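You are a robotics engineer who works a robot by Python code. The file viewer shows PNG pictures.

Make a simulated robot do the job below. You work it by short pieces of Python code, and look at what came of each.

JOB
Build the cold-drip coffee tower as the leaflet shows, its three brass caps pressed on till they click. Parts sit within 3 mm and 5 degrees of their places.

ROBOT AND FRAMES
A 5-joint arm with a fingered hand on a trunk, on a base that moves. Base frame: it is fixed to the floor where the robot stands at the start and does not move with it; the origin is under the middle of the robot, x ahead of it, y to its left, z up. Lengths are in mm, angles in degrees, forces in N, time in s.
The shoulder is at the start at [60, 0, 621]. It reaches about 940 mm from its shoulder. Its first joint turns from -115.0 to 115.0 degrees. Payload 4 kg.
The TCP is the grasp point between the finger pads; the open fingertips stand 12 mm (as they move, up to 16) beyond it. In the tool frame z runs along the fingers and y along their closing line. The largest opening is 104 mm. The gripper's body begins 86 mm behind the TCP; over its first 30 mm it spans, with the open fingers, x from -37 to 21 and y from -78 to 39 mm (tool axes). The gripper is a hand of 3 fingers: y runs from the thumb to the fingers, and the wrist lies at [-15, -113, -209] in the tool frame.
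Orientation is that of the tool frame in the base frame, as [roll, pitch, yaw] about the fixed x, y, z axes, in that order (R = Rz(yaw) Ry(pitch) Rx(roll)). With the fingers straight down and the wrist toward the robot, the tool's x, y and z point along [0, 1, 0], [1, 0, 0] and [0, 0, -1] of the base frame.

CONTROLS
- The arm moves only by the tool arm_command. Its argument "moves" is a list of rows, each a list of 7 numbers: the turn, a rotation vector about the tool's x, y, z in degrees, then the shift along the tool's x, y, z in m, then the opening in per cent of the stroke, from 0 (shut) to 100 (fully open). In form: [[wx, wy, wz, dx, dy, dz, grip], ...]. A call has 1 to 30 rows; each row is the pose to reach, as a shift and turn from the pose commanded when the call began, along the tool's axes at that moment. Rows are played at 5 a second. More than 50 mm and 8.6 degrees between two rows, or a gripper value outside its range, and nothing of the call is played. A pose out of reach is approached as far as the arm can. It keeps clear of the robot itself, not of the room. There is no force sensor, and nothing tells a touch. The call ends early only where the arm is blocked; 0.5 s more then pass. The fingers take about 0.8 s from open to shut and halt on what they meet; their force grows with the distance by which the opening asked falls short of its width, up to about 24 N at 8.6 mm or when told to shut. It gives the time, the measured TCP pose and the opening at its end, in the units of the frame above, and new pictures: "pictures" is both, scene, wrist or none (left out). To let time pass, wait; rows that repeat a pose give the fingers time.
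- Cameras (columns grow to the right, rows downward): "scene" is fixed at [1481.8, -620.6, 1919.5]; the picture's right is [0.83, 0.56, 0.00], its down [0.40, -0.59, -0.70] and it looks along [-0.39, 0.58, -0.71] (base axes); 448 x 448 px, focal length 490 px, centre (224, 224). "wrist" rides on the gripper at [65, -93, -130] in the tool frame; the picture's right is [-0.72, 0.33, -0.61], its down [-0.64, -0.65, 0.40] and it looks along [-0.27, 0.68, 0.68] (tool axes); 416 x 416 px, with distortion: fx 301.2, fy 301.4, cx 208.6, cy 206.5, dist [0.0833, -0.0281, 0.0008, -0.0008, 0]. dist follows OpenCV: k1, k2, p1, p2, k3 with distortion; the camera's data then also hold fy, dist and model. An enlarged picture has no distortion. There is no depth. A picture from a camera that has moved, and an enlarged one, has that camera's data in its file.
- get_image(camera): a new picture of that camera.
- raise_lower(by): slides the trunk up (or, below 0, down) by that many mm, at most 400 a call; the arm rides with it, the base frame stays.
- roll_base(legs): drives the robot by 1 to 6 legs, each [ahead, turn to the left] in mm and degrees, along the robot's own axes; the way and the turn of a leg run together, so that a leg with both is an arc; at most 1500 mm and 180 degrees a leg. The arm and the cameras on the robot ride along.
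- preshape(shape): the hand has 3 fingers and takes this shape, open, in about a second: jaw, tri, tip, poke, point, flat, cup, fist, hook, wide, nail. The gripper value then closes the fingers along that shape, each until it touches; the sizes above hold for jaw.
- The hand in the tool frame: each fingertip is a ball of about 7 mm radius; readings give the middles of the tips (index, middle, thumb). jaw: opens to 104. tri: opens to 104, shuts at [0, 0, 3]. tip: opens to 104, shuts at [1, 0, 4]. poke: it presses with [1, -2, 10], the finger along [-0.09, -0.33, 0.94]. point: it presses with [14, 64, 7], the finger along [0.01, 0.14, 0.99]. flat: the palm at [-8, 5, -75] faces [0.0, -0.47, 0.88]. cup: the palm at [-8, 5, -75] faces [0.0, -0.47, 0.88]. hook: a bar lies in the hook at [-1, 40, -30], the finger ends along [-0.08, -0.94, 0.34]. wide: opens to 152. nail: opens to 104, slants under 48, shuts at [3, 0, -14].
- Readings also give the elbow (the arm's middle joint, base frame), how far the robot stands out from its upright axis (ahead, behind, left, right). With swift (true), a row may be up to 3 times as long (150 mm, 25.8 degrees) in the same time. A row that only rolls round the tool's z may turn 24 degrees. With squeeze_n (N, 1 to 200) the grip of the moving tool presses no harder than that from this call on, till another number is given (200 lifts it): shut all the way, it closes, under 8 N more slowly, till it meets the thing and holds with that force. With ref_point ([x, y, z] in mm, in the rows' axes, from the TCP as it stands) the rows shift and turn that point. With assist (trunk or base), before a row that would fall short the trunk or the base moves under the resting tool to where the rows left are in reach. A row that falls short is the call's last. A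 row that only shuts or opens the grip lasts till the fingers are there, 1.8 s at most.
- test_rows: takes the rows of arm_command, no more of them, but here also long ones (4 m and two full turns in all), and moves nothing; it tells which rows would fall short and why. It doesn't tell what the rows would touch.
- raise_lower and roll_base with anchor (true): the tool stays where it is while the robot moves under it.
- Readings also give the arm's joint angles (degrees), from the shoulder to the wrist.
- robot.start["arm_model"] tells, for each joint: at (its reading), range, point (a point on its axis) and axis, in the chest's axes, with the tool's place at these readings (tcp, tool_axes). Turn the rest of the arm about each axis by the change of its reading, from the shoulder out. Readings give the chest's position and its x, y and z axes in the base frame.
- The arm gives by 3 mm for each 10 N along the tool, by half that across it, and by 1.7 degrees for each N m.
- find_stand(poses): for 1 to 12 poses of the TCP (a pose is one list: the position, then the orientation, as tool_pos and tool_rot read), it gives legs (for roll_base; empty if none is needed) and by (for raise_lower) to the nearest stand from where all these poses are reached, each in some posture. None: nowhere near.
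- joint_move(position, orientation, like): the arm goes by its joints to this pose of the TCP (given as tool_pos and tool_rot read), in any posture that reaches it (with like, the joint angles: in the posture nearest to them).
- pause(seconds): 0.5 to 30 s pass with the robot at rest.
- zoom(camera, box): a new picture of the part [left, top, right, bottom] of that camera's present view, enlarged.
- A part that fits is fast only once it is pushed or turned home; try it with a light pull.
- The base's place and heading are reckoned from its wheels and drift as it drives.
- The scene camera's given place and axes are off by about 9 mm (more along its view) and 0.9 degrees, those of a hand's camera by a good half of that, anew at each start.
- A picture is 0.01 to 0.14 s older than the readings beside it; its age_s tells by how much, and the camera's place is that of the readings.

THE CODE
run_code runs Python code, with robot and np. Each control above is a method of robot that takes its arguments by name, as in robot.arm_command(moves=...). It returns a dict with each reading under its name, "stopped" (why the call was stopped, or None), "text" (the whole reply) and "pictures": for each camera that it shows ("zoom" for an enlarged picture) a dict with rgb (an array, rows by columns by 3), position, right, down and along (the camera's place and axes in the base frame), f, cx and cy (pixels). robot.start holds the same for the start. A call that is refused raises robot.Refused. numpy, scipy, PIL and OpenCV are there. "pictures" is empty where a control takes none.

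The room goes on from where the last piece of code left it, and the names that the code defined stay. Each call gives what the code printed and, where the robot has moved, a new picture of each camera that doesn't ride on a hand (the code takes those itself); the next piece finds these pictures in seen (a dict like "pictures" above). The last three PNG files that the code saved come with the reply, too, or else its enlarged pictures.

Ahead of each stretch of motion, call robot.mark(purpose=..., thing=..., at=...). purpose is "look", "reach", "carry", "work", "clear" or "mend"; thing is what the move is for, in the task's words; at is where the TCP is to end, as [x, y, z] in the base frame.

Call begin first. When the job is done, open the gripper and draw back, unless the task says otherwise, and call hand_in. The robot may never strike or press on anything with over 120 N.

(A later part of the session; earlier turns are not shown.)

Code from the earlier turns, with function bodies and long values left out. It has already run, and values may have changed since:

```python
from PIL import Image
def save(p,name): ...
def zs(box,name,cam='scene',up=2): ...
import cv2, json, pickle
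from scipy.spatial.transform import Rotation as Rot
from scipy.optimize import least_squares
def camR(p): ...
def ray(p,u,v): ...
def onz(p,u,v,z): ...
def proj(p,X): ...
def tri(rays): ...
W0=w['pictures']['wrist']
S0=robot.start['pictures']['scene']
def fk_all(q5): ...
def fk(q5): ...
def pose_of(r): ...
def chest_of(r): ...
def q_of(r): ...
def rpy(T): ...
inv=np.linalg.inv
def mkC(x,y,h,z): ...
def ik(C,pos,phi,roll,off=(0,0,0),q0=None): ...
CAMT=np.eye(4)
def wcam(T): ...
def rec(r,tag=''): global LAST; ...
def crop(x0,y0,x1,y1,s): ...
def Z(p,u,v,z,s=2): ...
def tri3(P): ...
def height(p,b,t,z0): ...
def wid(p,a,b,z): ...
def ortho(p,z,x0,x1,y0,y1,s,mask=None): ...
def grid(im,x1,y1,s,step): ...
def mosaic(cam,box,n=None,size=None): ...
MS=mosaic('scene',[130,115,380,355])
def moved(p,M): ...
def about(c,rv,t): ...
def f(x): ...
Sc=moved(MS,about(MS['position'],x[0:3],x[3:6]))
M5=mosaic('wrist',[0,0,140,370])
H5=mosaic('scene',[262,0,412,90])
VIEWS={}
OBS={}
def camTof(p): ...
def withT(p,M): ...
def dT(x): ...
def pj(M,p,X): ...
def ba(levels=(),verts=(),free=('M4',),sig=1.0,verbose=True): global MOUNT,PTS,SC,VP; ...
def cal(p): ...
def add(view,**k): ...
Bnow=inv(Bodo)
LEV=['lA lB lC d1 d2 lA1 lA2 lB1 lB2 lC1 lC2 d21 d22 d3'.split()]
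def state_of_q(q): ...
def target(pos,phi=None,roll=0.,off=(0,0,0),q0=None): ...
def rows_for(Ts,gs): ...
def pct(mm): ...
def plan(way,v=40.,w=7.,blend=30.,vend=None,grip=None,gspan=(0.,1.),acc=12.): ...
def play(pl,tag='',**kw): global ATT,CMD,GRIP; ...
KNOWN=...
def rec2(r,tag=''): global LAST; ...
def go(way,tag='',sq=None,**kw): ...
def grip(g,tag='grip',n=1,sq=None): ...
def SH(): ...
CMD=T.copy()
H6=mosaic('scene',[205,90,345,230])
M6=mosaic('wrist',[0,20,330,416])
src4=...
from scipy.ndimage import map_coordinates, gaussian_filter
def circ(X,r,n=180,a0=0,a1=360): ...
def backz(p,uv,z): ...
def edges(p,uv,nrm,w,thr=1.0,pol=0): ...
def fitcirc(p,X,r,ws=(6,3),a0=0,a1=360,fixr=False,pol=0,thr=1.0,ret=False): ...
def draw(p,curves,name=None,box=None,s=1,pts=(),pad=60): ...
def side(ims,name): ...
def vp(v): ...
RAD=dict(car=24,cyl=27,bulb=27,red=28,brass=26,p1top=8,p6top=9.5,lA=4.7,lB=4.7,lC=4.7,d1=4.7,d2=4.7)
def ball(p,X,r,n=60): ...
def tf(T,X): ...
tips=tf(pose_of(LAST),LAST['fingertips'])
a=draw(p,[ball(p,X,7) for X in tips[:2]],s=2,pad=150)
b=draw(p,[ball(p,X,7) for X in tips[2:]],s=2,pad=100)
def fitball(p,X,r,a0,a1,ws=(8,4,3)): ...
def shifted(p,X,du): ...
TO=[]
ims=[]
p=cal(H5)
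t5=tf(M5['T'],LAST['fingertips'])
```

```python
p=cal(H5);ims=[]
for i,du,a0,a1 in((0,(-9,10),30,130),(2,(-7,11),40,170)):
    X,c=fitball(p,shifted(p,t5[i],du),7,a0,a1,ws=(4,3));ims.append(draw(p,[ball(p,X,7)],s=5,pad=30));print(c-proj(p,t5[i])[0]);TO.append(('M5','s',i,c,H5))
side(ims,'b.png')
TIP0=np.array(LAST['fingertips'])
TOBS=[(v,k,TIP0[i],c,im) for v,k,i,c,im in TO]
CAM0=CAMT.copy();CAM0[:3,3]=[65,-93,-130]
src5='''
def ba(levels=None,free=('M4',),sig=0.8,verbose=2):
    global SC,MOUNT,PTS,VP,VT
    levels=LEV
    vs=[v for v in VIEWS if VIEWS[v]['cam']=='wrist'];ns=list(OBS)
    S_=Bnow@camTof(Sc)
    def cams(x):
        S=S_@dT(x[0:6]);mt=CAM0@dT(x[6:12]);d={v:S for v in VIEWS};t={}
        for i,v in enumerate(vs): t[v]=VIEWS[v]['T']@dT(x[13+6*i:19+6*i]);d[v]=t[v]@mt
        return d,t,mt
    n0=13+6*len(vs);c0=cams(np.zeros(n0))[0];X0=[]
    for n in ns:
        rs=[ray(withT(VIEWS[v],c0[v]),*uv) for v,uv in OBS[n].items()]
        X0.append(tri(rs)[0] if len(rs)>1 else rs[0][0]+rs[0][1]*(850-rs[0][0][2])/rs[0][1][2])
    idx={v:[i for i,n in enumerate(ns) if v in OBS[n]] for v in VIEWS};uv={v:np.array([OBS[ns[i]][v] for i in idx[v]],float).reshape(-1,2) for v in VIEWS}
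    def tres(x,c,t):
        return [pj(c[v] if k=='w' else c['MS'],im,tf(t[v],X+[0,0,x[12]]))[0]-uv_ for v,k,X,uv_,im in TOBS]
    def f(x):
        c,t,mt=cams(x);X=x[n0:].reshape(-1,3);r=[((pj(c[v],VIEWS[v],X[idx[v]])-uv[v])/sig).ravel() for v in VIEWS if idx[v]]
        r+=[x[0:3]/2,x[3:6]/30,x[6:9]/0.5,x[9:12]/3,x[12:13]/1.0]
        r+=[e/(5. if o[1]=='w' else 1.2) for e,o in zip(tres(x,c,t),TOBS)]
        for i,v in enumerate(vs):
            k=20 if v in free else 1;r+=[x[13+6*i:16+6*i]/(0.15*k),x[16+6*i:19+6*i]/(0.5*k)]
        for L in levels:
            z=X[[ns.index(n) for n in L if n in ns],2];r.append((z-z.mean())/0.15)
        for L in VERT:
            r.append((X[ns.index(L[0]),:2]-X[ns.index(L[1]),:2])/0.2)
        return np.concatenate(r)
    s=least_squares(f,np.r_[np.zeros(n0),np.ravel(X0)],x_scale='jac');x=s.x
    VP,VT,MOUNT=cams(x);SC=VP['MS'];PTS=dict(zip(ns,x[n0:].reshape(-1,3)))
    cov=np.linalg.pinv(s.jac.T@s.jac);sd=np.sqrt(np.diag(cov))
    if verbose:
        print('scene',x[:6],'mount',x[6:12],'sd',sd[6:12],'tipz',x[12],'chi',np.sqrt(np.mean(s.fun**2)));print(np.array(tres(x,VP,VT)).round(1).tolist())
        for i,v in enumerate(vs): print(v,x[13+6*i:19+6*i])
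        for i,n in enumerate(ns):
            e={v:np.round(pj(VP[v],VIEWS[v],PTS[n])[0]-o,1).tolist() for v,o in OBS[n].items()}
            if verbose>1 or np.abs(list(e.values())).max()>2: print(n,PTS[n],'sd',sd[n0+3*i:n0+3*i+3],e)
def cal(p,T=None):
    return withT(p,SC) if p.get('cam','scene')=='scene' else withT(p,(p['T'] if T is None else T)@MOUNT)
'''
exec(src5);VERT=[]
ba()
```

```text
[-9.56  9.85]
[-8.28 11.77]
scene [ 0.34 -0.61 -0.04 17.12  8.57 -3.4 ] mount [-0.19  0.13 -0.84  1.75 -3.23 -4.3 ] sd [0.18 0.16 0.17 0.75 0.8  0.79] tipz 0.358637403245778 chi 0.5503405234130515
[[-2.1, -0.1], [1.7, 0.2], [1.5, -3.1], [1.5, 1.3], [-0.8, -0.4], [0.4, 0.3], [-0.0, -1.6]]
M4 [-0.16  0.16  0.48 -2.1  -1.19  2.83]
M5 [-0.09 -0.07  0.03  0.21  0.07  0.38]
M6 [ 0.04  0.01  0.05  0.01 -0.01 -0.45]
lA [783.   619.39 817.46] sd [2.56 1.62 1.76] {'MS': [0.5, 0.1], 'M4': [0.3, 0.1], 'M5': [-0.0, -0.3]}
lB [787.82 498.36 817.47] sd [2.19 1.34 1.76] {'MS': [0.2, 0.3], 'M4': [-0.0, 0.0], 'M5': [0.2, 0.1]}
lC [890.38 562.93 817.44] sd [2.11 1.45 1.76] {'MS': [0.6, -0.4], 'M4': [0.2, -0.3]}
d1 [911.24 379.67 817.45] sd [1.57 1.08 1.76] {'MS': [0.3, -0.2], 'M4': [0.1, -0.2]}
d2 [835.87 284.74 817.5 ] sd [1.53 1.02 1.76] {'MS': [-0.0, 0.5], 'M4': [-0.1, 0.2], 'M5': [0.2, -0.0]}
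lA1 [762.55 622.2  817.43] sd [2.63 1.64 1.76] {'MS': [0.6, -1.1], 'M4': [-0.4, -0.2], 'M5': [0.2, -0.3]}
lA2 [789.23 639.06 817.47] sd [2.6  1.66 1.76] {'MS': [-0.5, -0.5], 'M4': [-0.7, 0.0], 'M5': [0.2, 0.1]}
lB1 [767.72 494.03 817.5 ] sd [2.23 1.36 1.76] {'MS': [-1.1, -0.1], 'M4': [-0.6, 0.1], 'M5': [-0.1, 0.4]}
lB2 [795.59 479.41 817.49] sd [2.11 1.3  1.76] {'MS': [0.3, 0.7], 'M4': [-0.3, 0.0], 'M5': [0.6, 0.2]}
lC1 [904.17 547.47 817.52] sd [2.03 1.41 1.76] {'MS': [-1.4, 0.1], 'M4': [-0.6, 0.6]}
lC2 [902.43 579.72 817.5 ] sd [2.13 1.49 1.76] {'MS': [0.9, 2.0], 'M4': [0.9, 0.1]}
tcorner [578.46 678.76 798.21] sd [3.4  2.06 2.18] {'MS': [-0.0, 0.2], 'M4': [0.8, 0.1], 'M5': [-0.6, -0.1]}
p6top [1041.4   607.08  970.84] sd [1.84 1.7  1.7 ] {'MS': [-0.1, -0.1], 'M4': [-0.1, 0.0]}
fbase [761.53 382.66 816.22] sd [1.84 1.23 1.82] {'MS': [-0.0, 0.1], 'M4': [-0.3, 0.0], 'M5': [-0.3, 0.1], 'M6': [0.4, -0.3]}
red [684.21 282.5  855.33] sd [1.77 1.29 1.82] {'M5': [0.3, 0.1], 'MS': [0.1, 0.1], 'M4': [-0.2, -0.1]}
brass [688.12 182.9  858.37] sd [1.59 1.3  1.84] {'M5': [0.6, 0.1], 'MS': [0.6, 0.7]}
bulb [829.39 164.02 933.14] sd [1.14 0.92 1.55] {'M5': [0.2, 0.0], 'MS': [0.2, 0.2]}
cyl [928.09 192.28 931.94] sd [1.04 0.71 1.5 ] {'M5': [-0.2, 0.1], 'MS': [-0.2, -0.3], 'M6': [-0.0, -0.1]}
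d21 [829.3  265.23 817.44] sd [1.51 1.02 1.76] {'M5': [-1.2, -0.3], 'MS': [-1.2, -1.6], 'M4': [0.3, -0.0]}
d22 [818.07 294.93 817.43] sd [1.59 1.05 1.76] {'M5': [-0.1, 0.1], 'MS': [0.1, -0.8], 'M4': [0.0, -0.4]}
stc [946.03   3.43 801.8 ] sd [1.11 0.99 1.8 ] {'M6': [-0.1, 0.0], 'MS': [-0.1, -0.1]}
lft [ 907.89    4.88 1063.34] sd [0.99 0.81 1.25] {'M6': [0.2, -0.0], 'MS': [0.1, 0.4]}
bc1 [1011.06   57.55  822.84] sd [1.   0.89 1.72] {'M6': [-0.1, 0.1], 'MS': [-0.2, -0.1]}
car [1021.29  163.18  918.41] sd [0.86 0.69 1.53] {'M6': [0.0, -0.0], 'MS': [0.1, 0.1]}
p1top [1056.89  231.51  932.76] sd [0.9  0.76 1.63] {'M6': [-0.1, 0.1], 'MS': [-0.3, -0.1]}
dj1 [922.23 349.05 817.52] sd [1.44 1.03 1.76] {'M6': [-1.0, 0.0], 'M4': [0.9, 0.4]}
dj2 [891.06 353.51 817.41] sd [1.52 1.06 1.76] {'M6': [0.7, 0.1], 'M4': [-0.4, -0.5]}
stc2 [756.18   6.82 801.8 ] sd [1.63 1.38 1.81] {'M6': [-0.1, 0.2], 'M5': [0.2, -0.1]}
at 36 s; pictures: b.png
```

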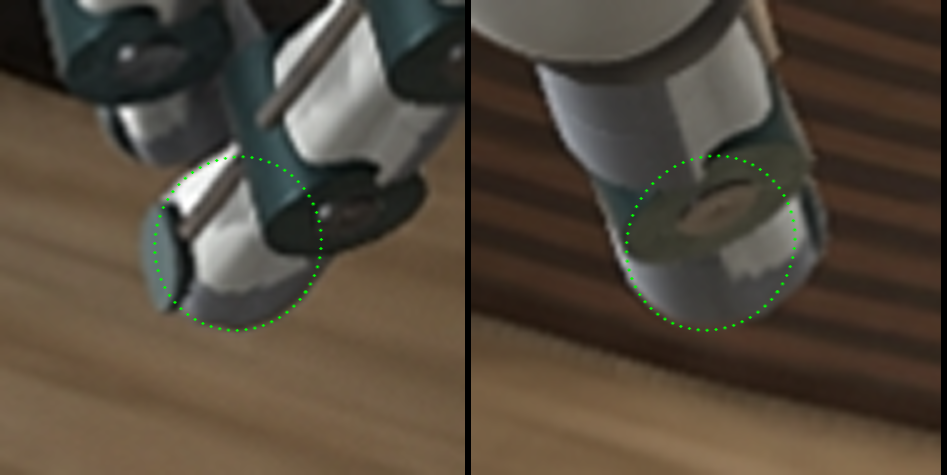

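```python
MSc=cal(MS);p6_=vp('M6')
for z in (803,805,807,809):
    X,r2,info=fitcirc(p6_,[*PTS['car'][:2],z],41,ws=(8,4,2),a0=-40,a1=110);print(z,X-PTS['car'],r2,info)
ZB=PTS['bc1'][2]
for z in (ZB+2,ZB+3,ZB+4):
    X0=onz(MSc,591,1134,z);print(z,fitcirc(MSc,X0,45.5,ws=(3,2)),fitcirc(MSc,X0,42,ws=(3,2)))
pins=np.array([onz(MSc,u,v,ZB) for u,v in[(601,1013),(449,1194.5),(724,1209.5)]]);tri3(pins)
draw(MSc,[circ(X,4) for X in pins]+[circ(X+[0,0,11],2.5) for X in pins],'a.png',s=3,pad=30)
def grasp_pos(X,off=(-1.2,-0.3,0),phi=None,roll=0.):
    return target(X,phi,roll,off=off)[0][:3,3]
G=grasp_pos([*PTS['car'][:2],PTS['car'][2]-9]);print(G)
go([G+[0,0,60],G],'down',grip=pct(68),gspan=(0,.6),vend=5)
print(LAST['fingertips'])
Ma=mosaic('wrist',[120,170,290,350]);Sa=mosaic('scene',[215,190,289,264]);side([Ma['rgb'],cv2.resize(Sa['rgb'],None,fx=2,fy=2)],'b.png')
```

```text
803 [  -0.29   13.73 -115.41] 27.202562537021954 56/180
805 [  -0.02   13.99 -113.41] 26.86765385074592 52/180
807 [  -0.1    14.43 -111.41] 26.477198234673995 46/180
809 [  -0.43    0.11 -109.41] 39.783641864429114 108/180
824.8378506110639 (array([1091.99,  -26.58,  824.84]), np.float64(46.01749727121624), '180/180') (array([1091.96,  -26.53,  824.84]), np.float64(42.39810918734461), '179/180')
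825.8378506110639 (array([1092.41,  -27.15,  825.84]), np.float64(45.976995752347406), '180/180') (array([1092.38,  -27.1 ,  825.84]), np.float64(42.35800190618736), '179/180')
826.8378506110639 (array([1092.83,  -27.71,  826.84]), np.float64(45.93213369250906), '180/180') (array([1092.8 ,  -27.66,  826.84]), np.float64(42.32300798968368), '179/180')
centre [1092.8   -27.52  822.84] r [69.69 69.99 70.07] ang [ 122.35 -117.87    2.45] 
 [[1055.5    31.36  822.84]
 [1060.08  -89.39  822.84]
 [1162.81  -24.52  822.84]]
[1021.64  161.99  909.41]
down t 37.7 cmd [1021.64  161.99  909.41] err [-0.14  1.01  0.49] rerr [ 0.05  0.14 -0.07] gap 69.9 q [ -7.8  12.8 122.    8.1   0. ] chest [1503.3, 453.8, 1018.8] 
!! ["joints allow a turn about the tool's z of: [0.0, 0.0]"]
[[5.6, 40.2, 4.0], [-10.9, 40.1, 4.3], [-0.4, -40.6, 4.2]]
at 38 s; pictures: scene, a.png, b.png
```

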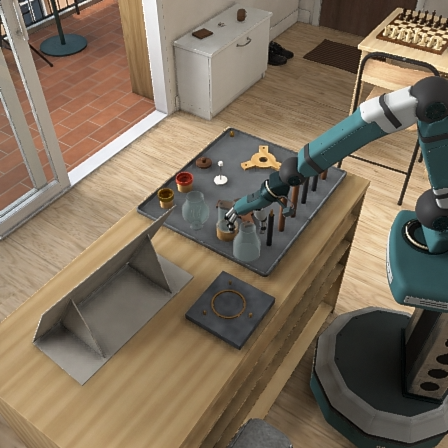

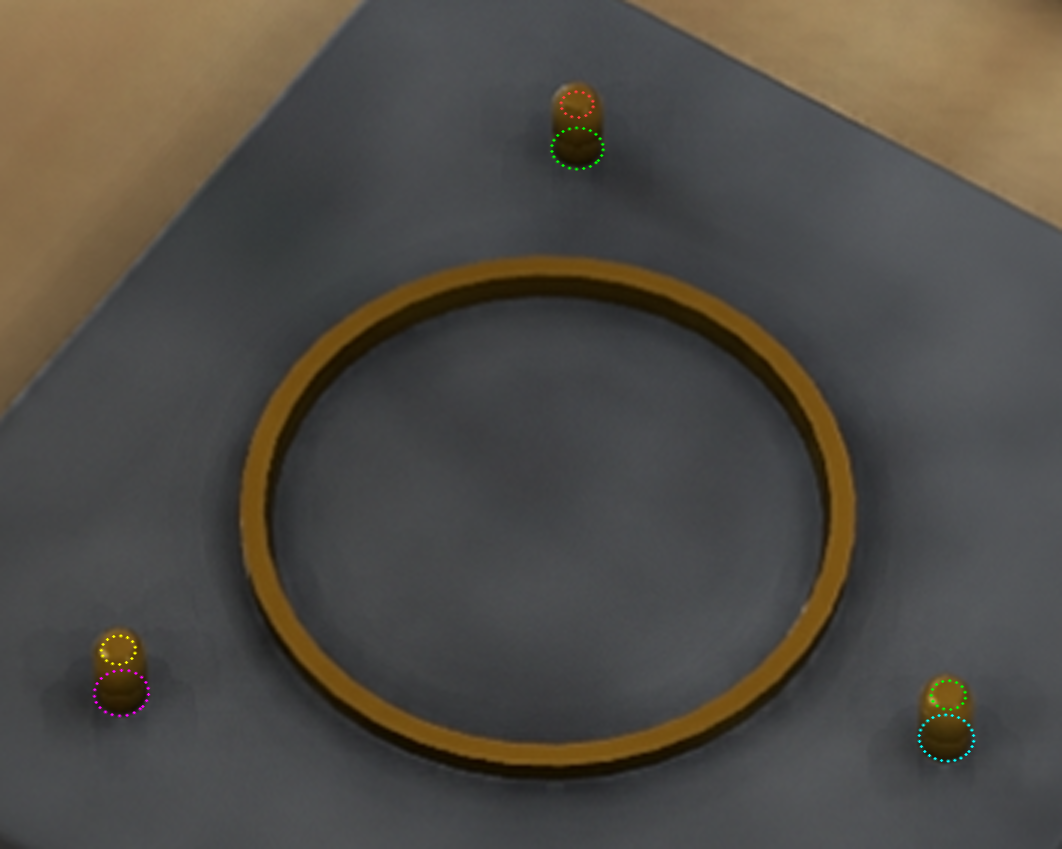

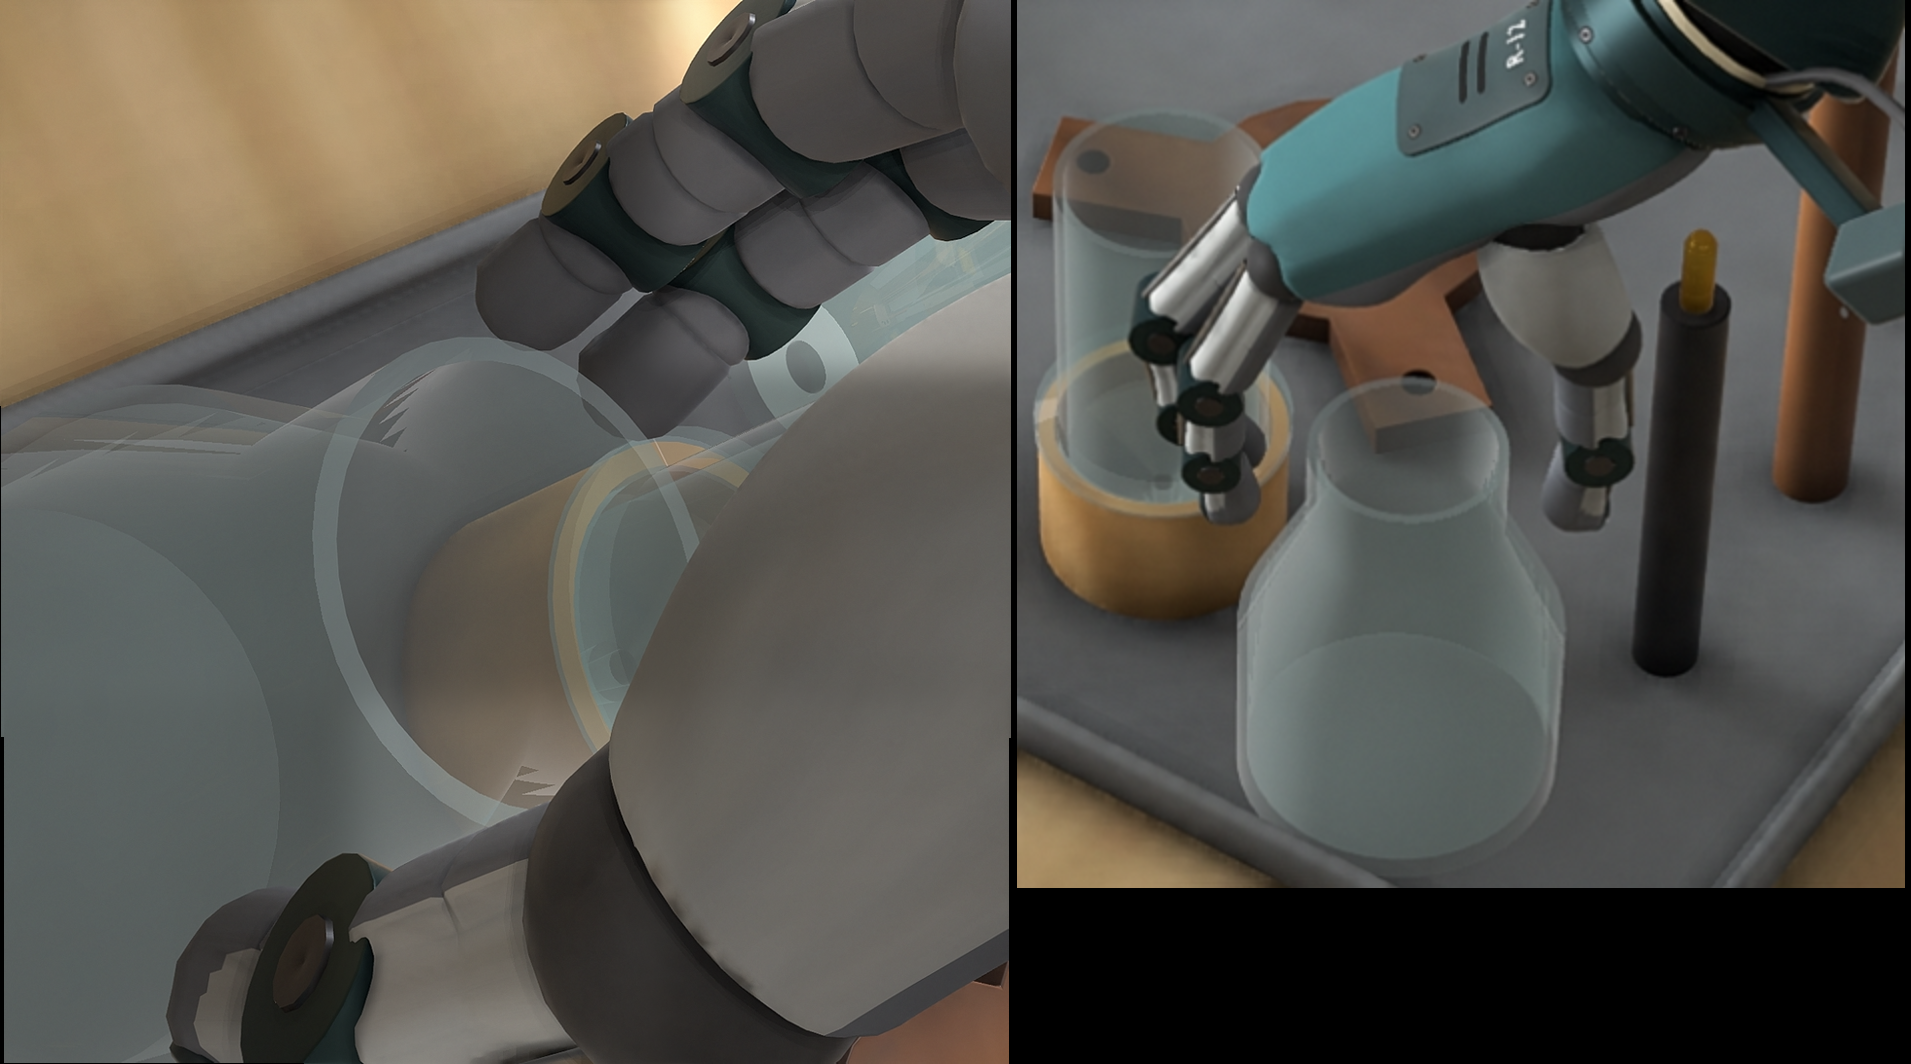

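```python
KNOWN.add("joints allow a turn about the tool's z of")
p=cal(Ma);X,r2,info=fitcirc(p,PTS['car'],24,ws=(14,6,3),a0=150,a1=390,fixr=True);print(X-PTS['car'],r2,info,tf(inv(Ma['T']),X))
draw(p,[circ(X,24)],'a.png')
VIEWS['M7']=Ma;OBS['car']['M7']=tuple(proj(p,X)[0])
robot.mark(purpose='reach',thing='carafe',at=list(G))
grip(0,sq=16)
Mb=mosaic('wrist',[40,170,290,370]);Sb=mosaic('scene',[215,190,289,264])
p=cal(Mb);X,r2,info=fitcirc(p,X,24,ws=(14,6,3),a0=150,a1=390,fixr=True);print(X-PTS['car'],r2,info,tf(inv(Mb['T']),X))
side([draw(p,[circ(X,24),circ(X-[0,0,111],40)]),cv2.resize(Sb['rgb'],None,fx=2,fy=2)],'b.png')
```

```text
[0.36 0.96 0.  ] 24 127/180 [-0.92 -0.69 -8.51]
grip t 39.8 cmd [1021.64  161.99  909.41] err [-0.54  0.91  0.59] rerr [-0.    0.22 -0.07] gap 35.9 q [ -7.8  12.8 122.    8.1   0. ] chest [1503.1, 453.7, 1018.8] 
tips [[6.4, 22.2, 4.3], [-10.6, 20.9, 4.6], [0.1, -33.2, 2.5]]
[0.21 1.72 0.  ] 24 69/180 [-1.54 -1.33 -8.41]
at 40 s; pictures: scene, a.png
```

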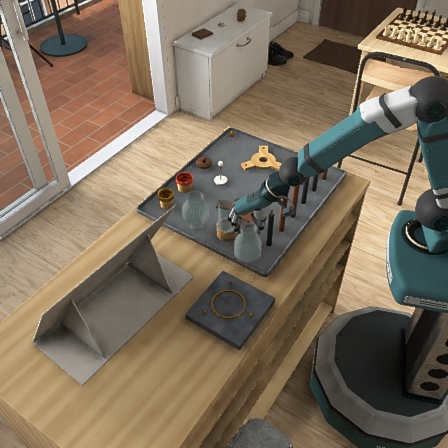

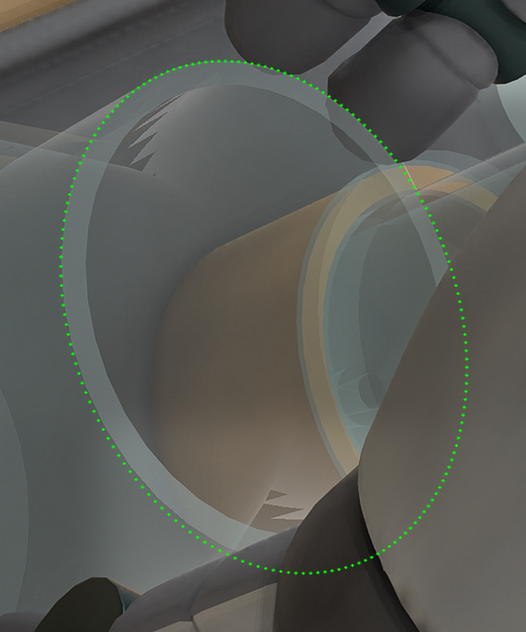

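View /workdir/runs/start0/b.png

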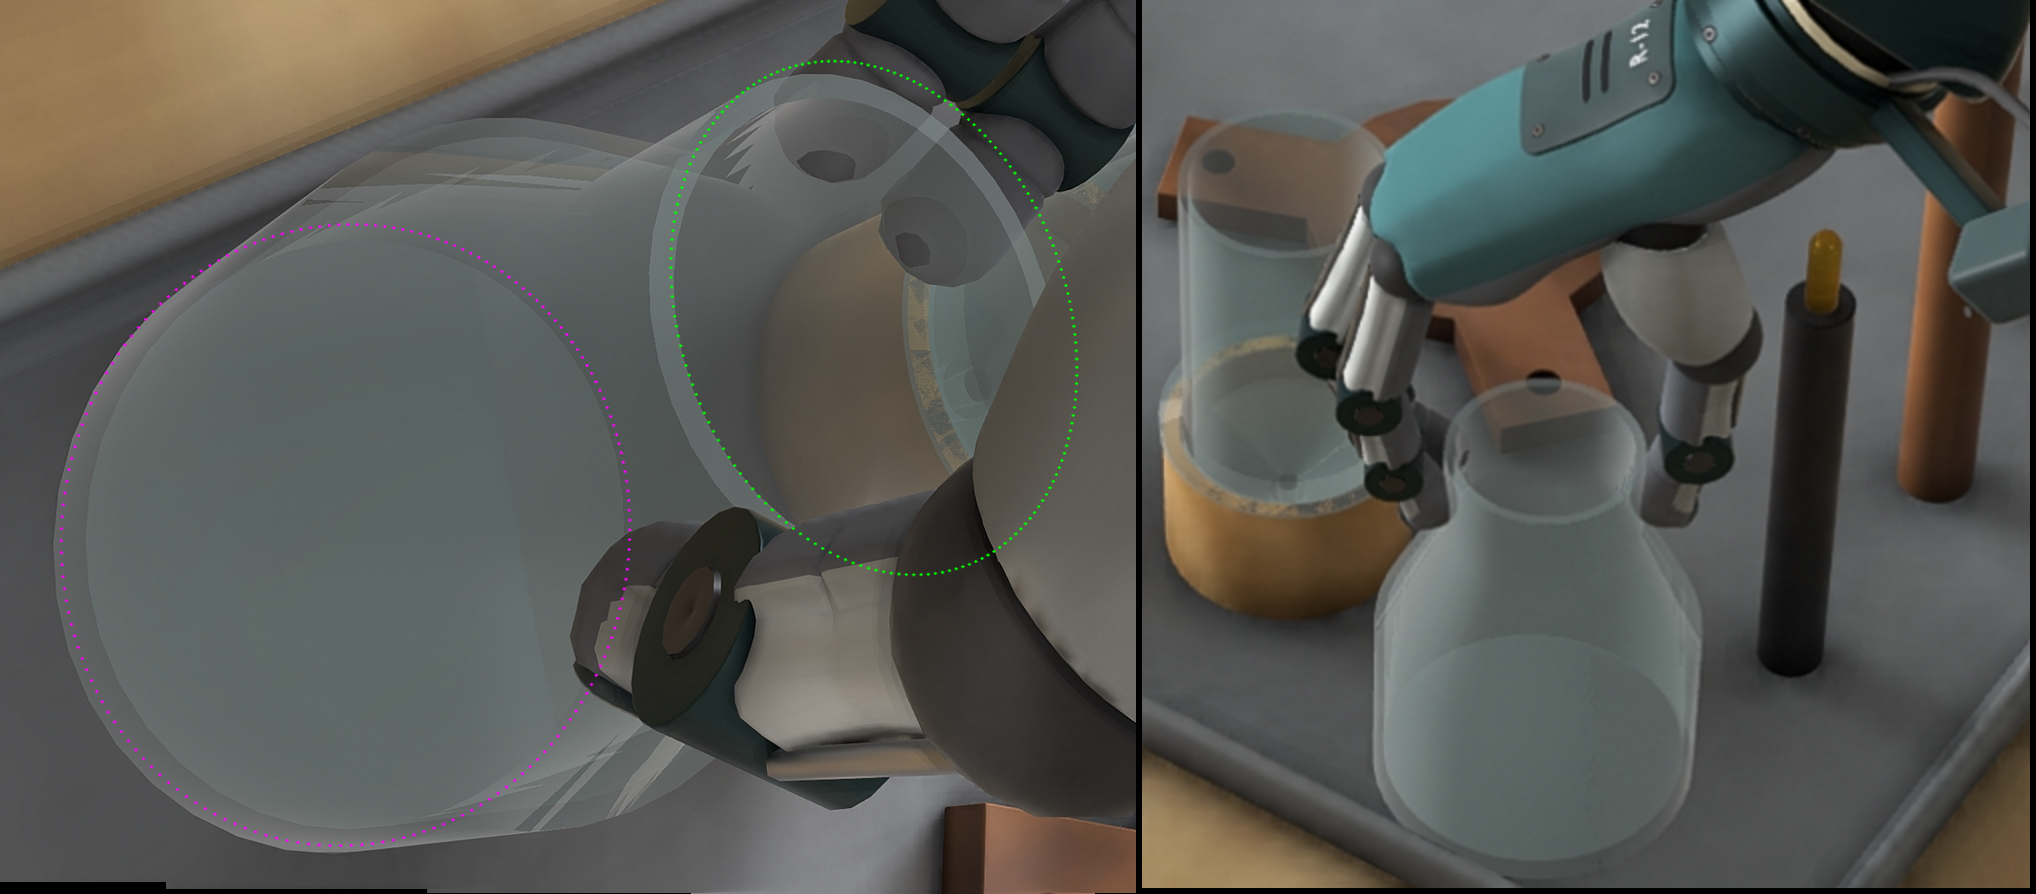

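```python
src6='''
def axR(t): return Rot.from_rotvec(np.radians([t[0],t[1],0])).as_matrix()
def curves_of(p,x,feats):
    """x=(X,Y,Z,tx,ty) of the origin on the axis; returns a list of 3D curves"""
    R=axR(x[3:5]);O=np.array(x[:3]);cl=R.T@(p['position']-O);ac=np.degrees(np.arctan2(cl[1],cl[0]));out=[]
    for f in feats:
        if f[0]=='c':
            a0,a1={'all':(0,360),'near':(ac-85,ac+85),'far':(ac+95,ac+265)}[f[3]] if isinstance(f[3],str) else (ac+f[3][0],ac+f[3][1])
            out.append(circ([0,0,f[1]],f[2],max(24,int((a1-a0)/360*min(120,f[2]*6))),a0,a1)@R.T+O)
        else:
            d=np.degrees(np.arccos(f[3]/np.hypot(*cl[:2])))
            for sg in (-1,1):
                a=np.radians(ac+sg*d);h=np.linspace(f[1],f[2],max(8,min(50,int(abs(f[2]-f[1])/1.5))))
                out.append(np.c_[np.full(len(h),f[3]*np.cos(a)),np.full(len(h),f[3]*np.sin(a)),h]@R.T+O)
    return out
def uvn(p,x,feats):
    U=[];N=[]
    for c in curves_of(p,x,feats):
        uv=proj(p,c);tg=np.gradient(uv,axis=0);n=np.c_[tg[:,1],-tg[:,0]];U.append(uv);N.append(n/np.linalg.norm(n,axis=1)[:,None])
    return np.vstack(U),np.vstack(N)
def grads(p,s):
    k='_d%g'%s
    if k not in p:
        im=cv2.GaussianBlur(np.sqrt(p['rgb'].astype(np.float32))*16,(0,0),s);p[k]=(cv2.Sobel(im,cv2.CV_32F,1,0)/8*s,cv2.Sobel(im,cv2.CV_32F,0,1)/8*s)
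    return p[k]
def score(p,uv,n,s):
    gx,gy=grads(p,s);H,W=gx.shape[:2];i=np.clip(np.round(uv[...,1]).astype(int),0,H-1);j=np.clip(np.round(uv[...,0]).astype(int),0,W-1)
    g=np.linalg.norm(gx[i,j]*n[:,0,None]+gy[i,j]*n[:,1,None],axis=-1);t=np.linalg.norm(gx[i,j]*n[:,1,None]-gy[i,j]*n[:,0,None],axis=-1)
    g=np.maximum(g-1.5*t,0)
    return (g/(g+3)).mean(-1)
def fitrev(vf,x0,sig=(5,5,5,3,3),search=4.,ws=(5,3,2),prior=None,quiet=False):
    """vf: list of (picture, features)"""
    x=np.array(x0,float);x0=x.copy() if prior is None else np.array(prior,float);sig=np.array(sig,float)
    if search:
        g=np.arange(-search,search+.01,0.25);gz=[0] if sig[2]<0.5 or len(vf)<2 else np.arange(-3,3.1,0.5)
        Dx=np.array([[a,b,c] for a in g for b in g for c in gz]);tot=0
        for p,ft in vf:
            uv,n=uvn(p,x,ft);J=np.stack([uvn(p,x+np.eye(5)[k],ft)[0]-uv for k in range(3)],-1)
            sub=slice(None,None,max(1,len(uv)//90))
            tot=tot+score(p,uv[sub]+np.einsum('pij,dj->dpi',J[sub],Dx),n[sub],2.0 if p['cam']=='wrist' else 1.2)
        x[:3]+=Dx[np.argmax(tot)]
    for w in ws:
        E=[]
        for p,ft in vf:
            uv,n=uvn(p,x,ft);e,ok=edges(p,uv,n,w*(1.3 if p['cam']=='wrist' else .8));E.append((e,n,ok))
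        def f(y):
            return np.concatenate([(((uvn(p,y,ft)[0]-e)*n).sum(1)[ok])/(1.0 if p['cam']=='wrist' else .6) for (p,ft),(e,n,ok) in zip(vf,E)])
        def F(y):
            r=f(y);return np.r_[np.sign(r)*np.sqrt(np.log1p(r*r))*0.5,(y-x0)/sig]
        x=least_squares(F,x,diff_step=None,x_scale=np.minimum(sig,1)).x
    r=f(x);k=0;info=[]
    for e,n,ok in E: info.append('%d/%d'%((np.abs(r[k:k+ok.sum()])<1.2).sum(),len(ok)));k+=ok.sum()
    if not quiet: print('fit',x,info)
    return x
def show(vf,xs,name,H=800,pad=50):
    ims=[]
    for i,(p,ft) in enumerate(vf):
        cs=curves_of(p,xs,ft)+EXTRA
        A=np.vstack([proj(p,c) for c in cs]);sz=np.minimum(np.ptp(A,axis=0)+2*pad,p['rgb'].shape[1::-1]);s=min(H/sz[1],1800/len(vf)/sz[0],5)
        ims.append(draw(p,cs,s=s,pad=pad))
    side(ims,name)
EXTRA=[]
def around(cam,P,m=12):
    p=withT(dict(S0),SC) if cam=='scene' else withT(dict(W0),pose_of(LAST)@MOUNT)
    uv=proj(p,np.vstack(P));lim=448 if cam=='scene' else 416
    b=np.clip([uv[:,0].min()-m,uv[:,1].min()-m,uv[:,0].max()+m,uv[:,1].max()+m],0,lim)
    return cal(mosaic(cam,b))
def both(P,mw=18,ms=10): return around('wrist',P,mw),around('scene',P,ms)
'''
exec(src6)
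CARF=[('c',111,24,'all'),('c',0,40,'near'),('s',3,45,40)]
x=fitrev([(cal(Mb),CARF),(cal(Sb),CARF)],[PTS['car'][0]+2,PTS['car'][1]+1,807.4,0,0],sig=(5,5,1,2,2))
top=x[:3]+axR(x[3:])@[0,0,111];print(top,tf(inv(Mb['T']),top),tf(inv(Mb['T']),x[:3]))
show([(cal(Mb),CARF),(cal(Sb),CARF)],x,'a.png')
```

```text
fit [1022.2   165.35  806.45    0.07    0.57] ['152/232', '148/232']
[1023.3   165.22  917.44] [-0.9  -3.04 -7.45] [ -1.37  -2.55 103.55]
at 40 s; pictures: a.png
```

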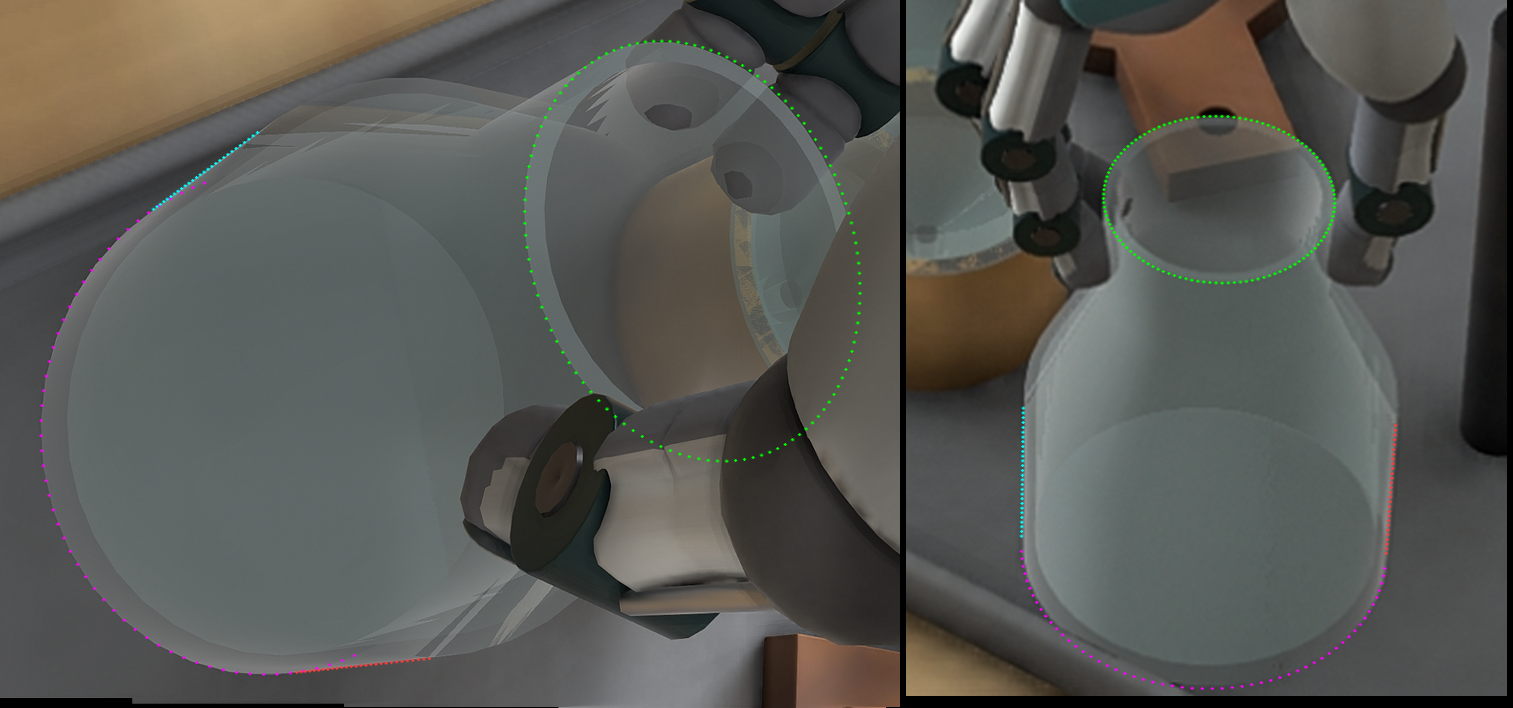

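```python
TC=np.array([1092.8,-27.6]);OFF=tf(inv(Mb['T']),x[:3])
P=grasp_pos([*TC,838.],OFF)
robot.mark(purpose='carry',thing='carafe',at=list(P-[0,0,15]))
go([CMD[:3,3]+[0,0,60],[P[0],P[1],CMD[2,3]+62],P],'carry',v=32,blend=35,vend=5)
print(LAST['fingertips'])
x0=np.r_[tf(pose_of(LAST),OFF),0,0]
Wc,Sc_=both([circ([*TC,ZB],80),circ(x0[:3]+[0,0,111],26)],8,6)
vf=[(Wc,CARF),(Sc_,CARF)];x=fitrev(vf,x0,sig=(5,5,1,2,2))
print('in hand',tf(inv(Wc['T']),x[:3]))
EXTRA=[circ([*TC,ZB+4],45.9)]+[circ(X,4) for X in pins]
show(vf,x,'a.png')
```

```text
carry t 42.5 cmd [1092.25  -30.42  941.55] err [0.65 0.32 0.05] rerr [ 0.03 -0.14 -0.14] gap 34.9 q [-28.3  20.7 104.2  18.1   0.3] chest [1503.1, 453.7, 1018.8] 
[[6.4, 22.2, 4.3], [-10.6, 20.9, 4.6], [0.1, -33.2, 2.5]]
fit [1097.76  -26.    840.77   -0.26   -0.35] ['77/232', '128/232']
in hand [  0.99  -6.08 100.84]
at 43 s; pictures: scene, a.png
```

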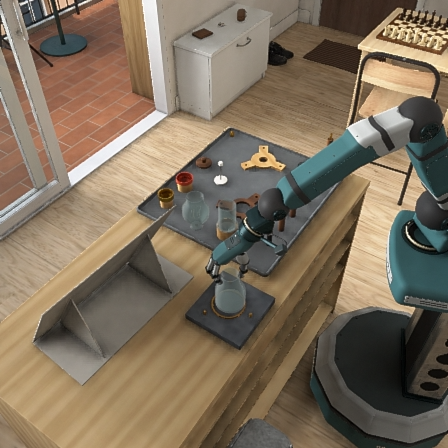

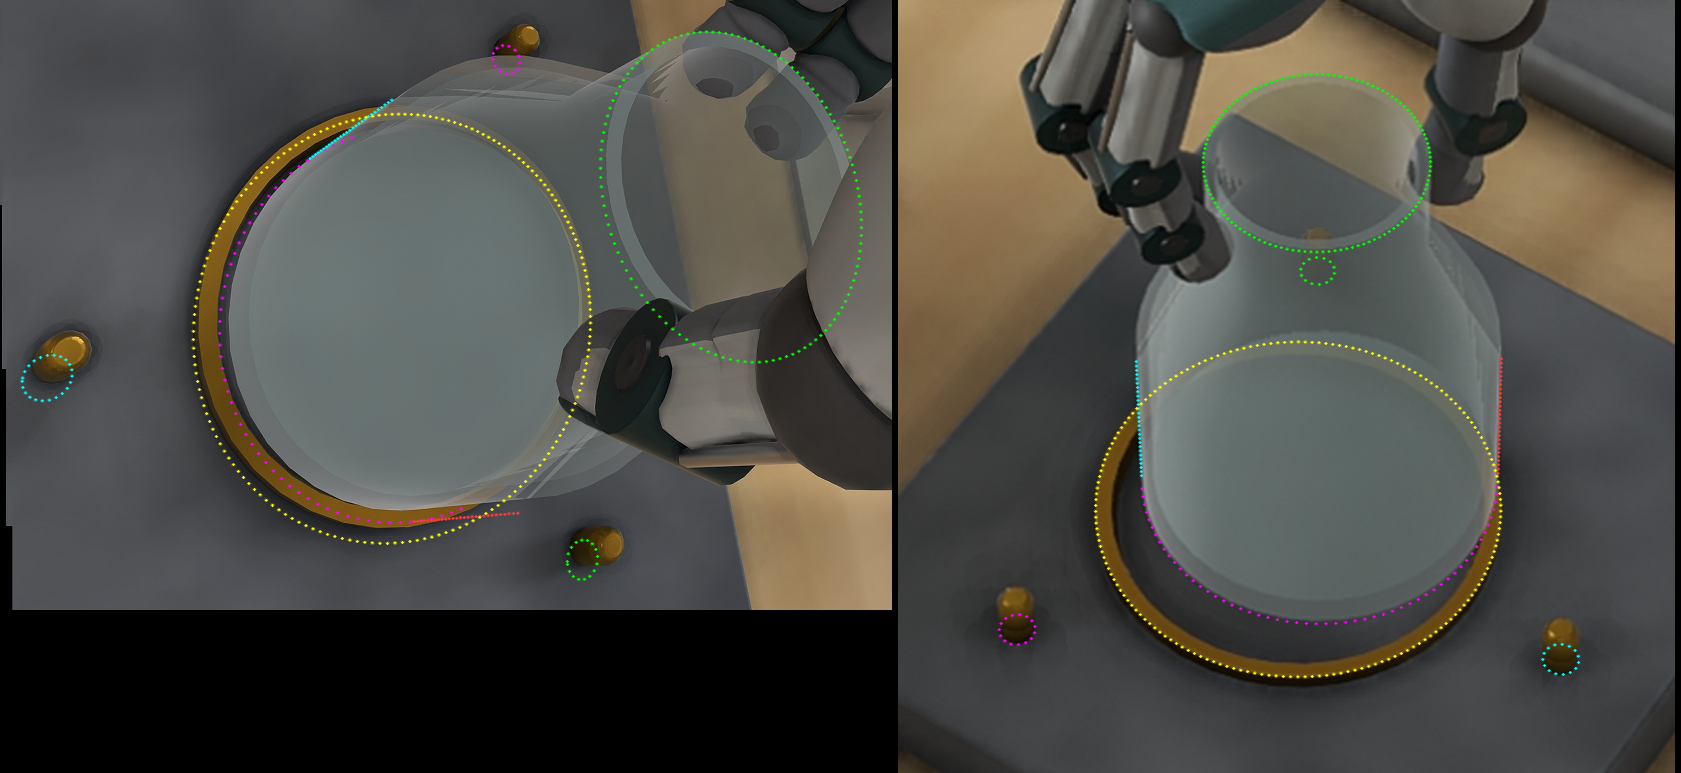

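```python
EXTRA=[]
VIEWS['M8']=Wc
ims=[]
for n,X in zip(('pA','pB','pC'),pins):
    for v,p in(('M8',Wc),('MS',MSc)):
        X0=X+[0,0,12]+(np.array([-2.3,-1.8,0]) if v=='M8' else 0)
        xx=fitrev([(p,[('c',0,2.5,'all'),('c',-12,4,'near'),('s',-11,-3,4)])],np.r_[X0,0,0],sig=(5,5,.01,.01,.01),search=2.5)
        OBS.setdefault(n,{})[v]=tuple(proj(p,xx[:3])[0])
        im=draw(p,curves_of(p,xx,[('c',0,2.5,'all'),('c',-12,4,'near'),('s',-11,-3,4)]),s=3 if v=='M8' else 6,pad=20 if v=='M8' else 10);ims.append(im)
side(ims,'a.png')
X,r2,info=fitcirc(Wc,[TC[0]-2.3,TC[1]-1.8,ZB+4],45.9,ws=(6,3),a0=-90,a1=90);print(X,r2,info)
OBS['ring']={'M8':tuple(proj(Wc,X)[0]),'MS':tuple(proj(MSc,[1092.82,-27.69,826.84])[0])}
LEV.append(['pA','pB','pC'])
ba(verbose=1)
for n in('pA','pB','pC','ring','bc1','car'): print(n,PTS[n])
```

```text
fit [1054.42   28.87  834.84   -0.     -0.  ] ['48/64']
fit [1055.25   31.83  834.84   -0.     -0.  ] ['48/64']
fit [1059.21  -91.96  834.84    0.     -0.  ] ['42/64']
fit [1059.9   -89.2   834.84   -0.     -0.  ] ['49/64']
fit [1161.49  -27.39  834.84    0.     -0.  ] ['51/64']
fit [1162.65  -24.71  834.84   -0.     -0.  ] ['53/64']
[1092.12  -30.05  826.84] 45.60942428613656 178/180
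scene [ 0.4  -0.45  0.06 12.83 10.18 -4.7 ] mount [-0.4   0.15 -0.81  1.65 -4.   -4.6 ] sd [0.15 0.14 0.13 0.7  0.69 0.76] tipz 0.5226421024830579 chi 0.5546390322340596
[[-3.1, 0.3], [0.6, 0.2], [2.9, -3.6], [1.9, 1.2], [-0.9, -0.6], [0.6, 0.4], [-0.6, -1.7]]
M4 [-0.17  0.22  0.45 -2.5  -2.5   2.55]
M5 [-0.08 -0.04  0.01  0.18 -0.17  0.27]
M6 [-0.03  0.02  0.07 -0.25  0.3  -0.05]
M7 [ 0.   -0.01 -0.    0.61  0.39  0.04]
M8 [ 0.04 -0.03  0.05 -0.13 -0.56 -0.29]
pA [1055.52   29.87  836.04]
pB [1060.03  -90.69  835.99]
pC [1162.24  -26.69  836.01]
ring [1092.78  -29.12  827.53]
bc1 [1010.35   57.64  821.72]
car [1020.87  163.4   917.52]
at 43 s; pictures: a.png
```

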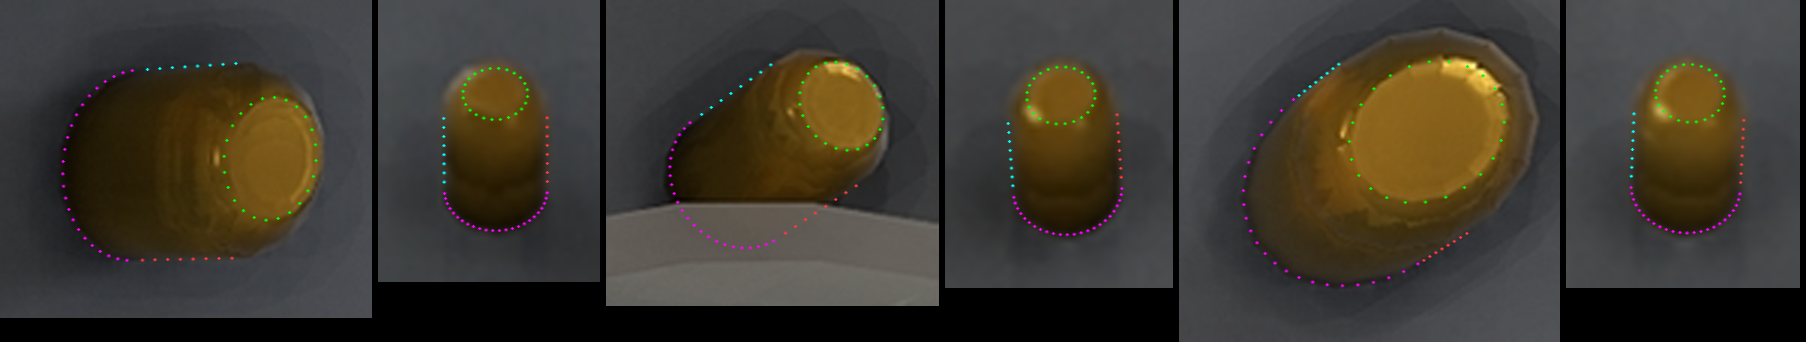

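```python
def upd():
    global PIN,TC,ZB
    PIN={k:PTS['p'+k] for k in 'ABC'};TC=np.mean([PIN[k][:2] for k in 'ABC'],0);ZB=PIN['A'][2]-12
upd()
Wc=vp('M8');Sc_=cal(Sc_);vf=[(Wc,CARF),(Sc_,CARF)]
x=fitrev(vf,np.r_[tf(VT['M8'],OFF),0,0],sig=(5,5,1,2,2));print('in hand',tf(inv(VT['M8']),x[:3]),'to ring',np.r_[TC,ZB]-x[:3])
EXTRA=[circ([*TC,ZB+4],45.7)]+[circ(X,2.5) for X in PIN.values()]
show(vf,x,'a.png')
```

```text
fit [1096.71  -26.32  840.6    -0.17   -0.34] ['81/232', '168/232']
in hand [  0.57  -4.54 101.3 ] to ring [ -4.12  -2.85 -16.57]
at 43 s; pictures: a.png
```

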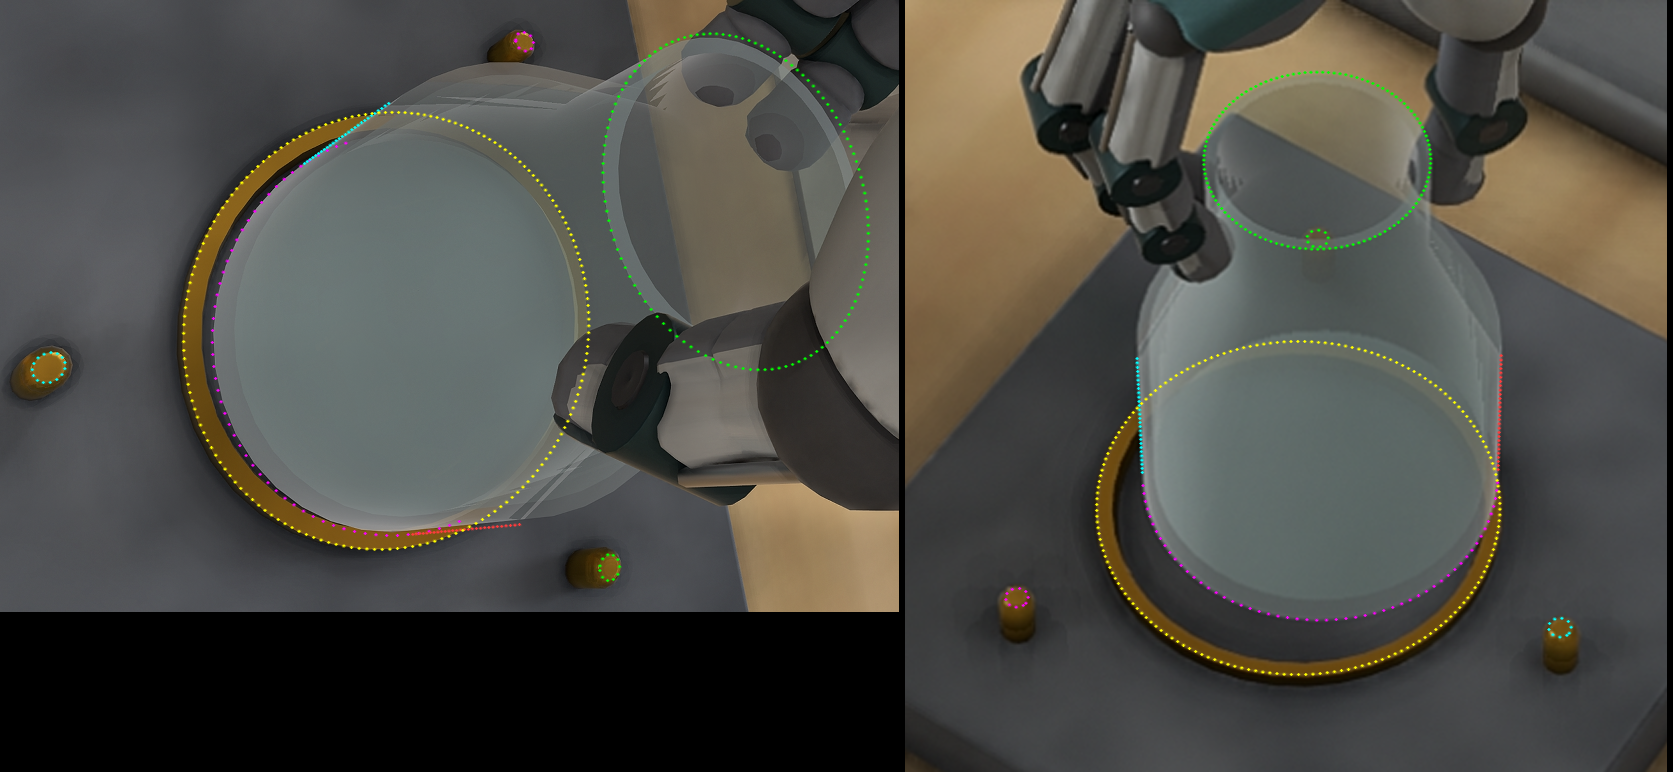

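```python
EXTRA=[]
def single(p,X,r,arc,search=2.5):
    xx=fitrev([(p,[('c',0,r,arc)])],np.r_[X,0,0],sig=(5,5,.01,.01,.01),search=search,quiet=True)
    cl=p['position']-xx[:3];ac=np.degrees(np.arctan2(cl[1],cl[0]));a0,a1={'all':(0,360),'near':(ac-85,ac+85)}[arc] if isinstance(arc,str) else (ac+arc[0],ac+arc[1])
    return fitcirc(p,xx[:3],r,ws=(3,2),a0=a0,a1=a1)
Mbc=cal(Mb);Sbc=cal(Sb)
for nm,Wv,Sv,Xb,T in(('grasp',Mbc,Sbc,np.array([1021.8,165.4,805.6]),Mb['T']),('ring',Wc,Sc_,x[:3],VT['M8'])):
    for h,r_,arc in((111,24,'all'),(0,40,'near')):
        a=single(Wv,Xb+[0,0,h],r_,arc);b=single(Sv,Xb+[0,0,h],r_,arc)
        X,e=tri([ray(Wv,*proj(Wv,a[0])[0]),ray(Sv,*proj(Sv,b[0])[0])])
        print(nm,h,a,b,'\n   tri',X,round(e[0],2),'tool',tf(inv(T),X),'dir in wrist',(proj(Wv,a[0])[0]-[Wv['cx'],Wv['cy']]))
```

```text
grasp 111 (array([1022.79,  165.13,  916.6 ]), np.float64(24.09294988170116), '110/180') (array([1022.88,  165.4 ,  916.6 ]), np.float64(24.015410098517858), '145/180') 
   tri [1023.08  165.1   916.95] 0.01 tool [-0.91 -2.8  -6.95] dir in wrist [-14.66 383.46]
grasp 0 (array([1022.25,  165.54,  805.6 ]), np.float64(40.12662085667818), '169/180') (array([1021.83,  166.1 ,  805.6 ]), np.float64(40.01741805246889), '134/180') 
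   tri [1022.38  165.5   806.33] 0.19 tool [ -1.41  -2.79 103.67] dir in wrist [-517.57  587.03]
ring 111 (array([1096.01,  -25.91,  951.6 ]), np.float64(23.97274707960644), '64/180') (array([1096.34,  -26.15,  951.6 ]), np.float64(23.66621168012384), '134/180') 
   tri [1096.13  -25.97  951.5 ] 0.16 tool [ 0.03 -4.71 -9.6 ] dir in wrist [ -9.32 387.32]
ring 0 (array([1098.5 ,  -27.67,  840.6 ]), np.float64(39.96455574644386), '159/180') (array([1096.56,  -26.14,  840.6 ]), np.float64(40.10057001423318), '180/180') 
   tri [1098.33  -27.47  842.47] 0.91 tool [ 2.56 -4.67 99.44] dir in wrist [-540.99  577.64]
at 43 s; pictures: none, as the robot has not moved
```

```python
def ncrop(p,x0,y0,w,h,s=1):
    M=np.array([[1/s,0,p['cx']+x0],[0,1/s,p['cy']+y0]]);return cv2.warpAffine(p['rgb'],M,(int(w*s),int(h*s)),flags=cv2.INTER_CUBIC|cv2.WARP_INVERSE_MAP)
a=ncrop(Mb,-880,50,1100,900);b=ncrop(Wc,-880,50,1100,900)
def em(a): 
    g=cv2.GaussianBlur(a.astype(np.float32),(0,0),1.2);return np.clip(np.hypot(cv2.Sobel(g,cv2.CV_32F,1,0),cv2.Sobel(g,cv2.CV_32F,0,1)).mean(2)*9,0,255)
Image.fromarray(np.dstack([em(a),em(b),em(b)]).astype(np.uint8)).resize((1650,1350)).save('a.png')
```

```text
at 43 s; pictures: a.png
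```

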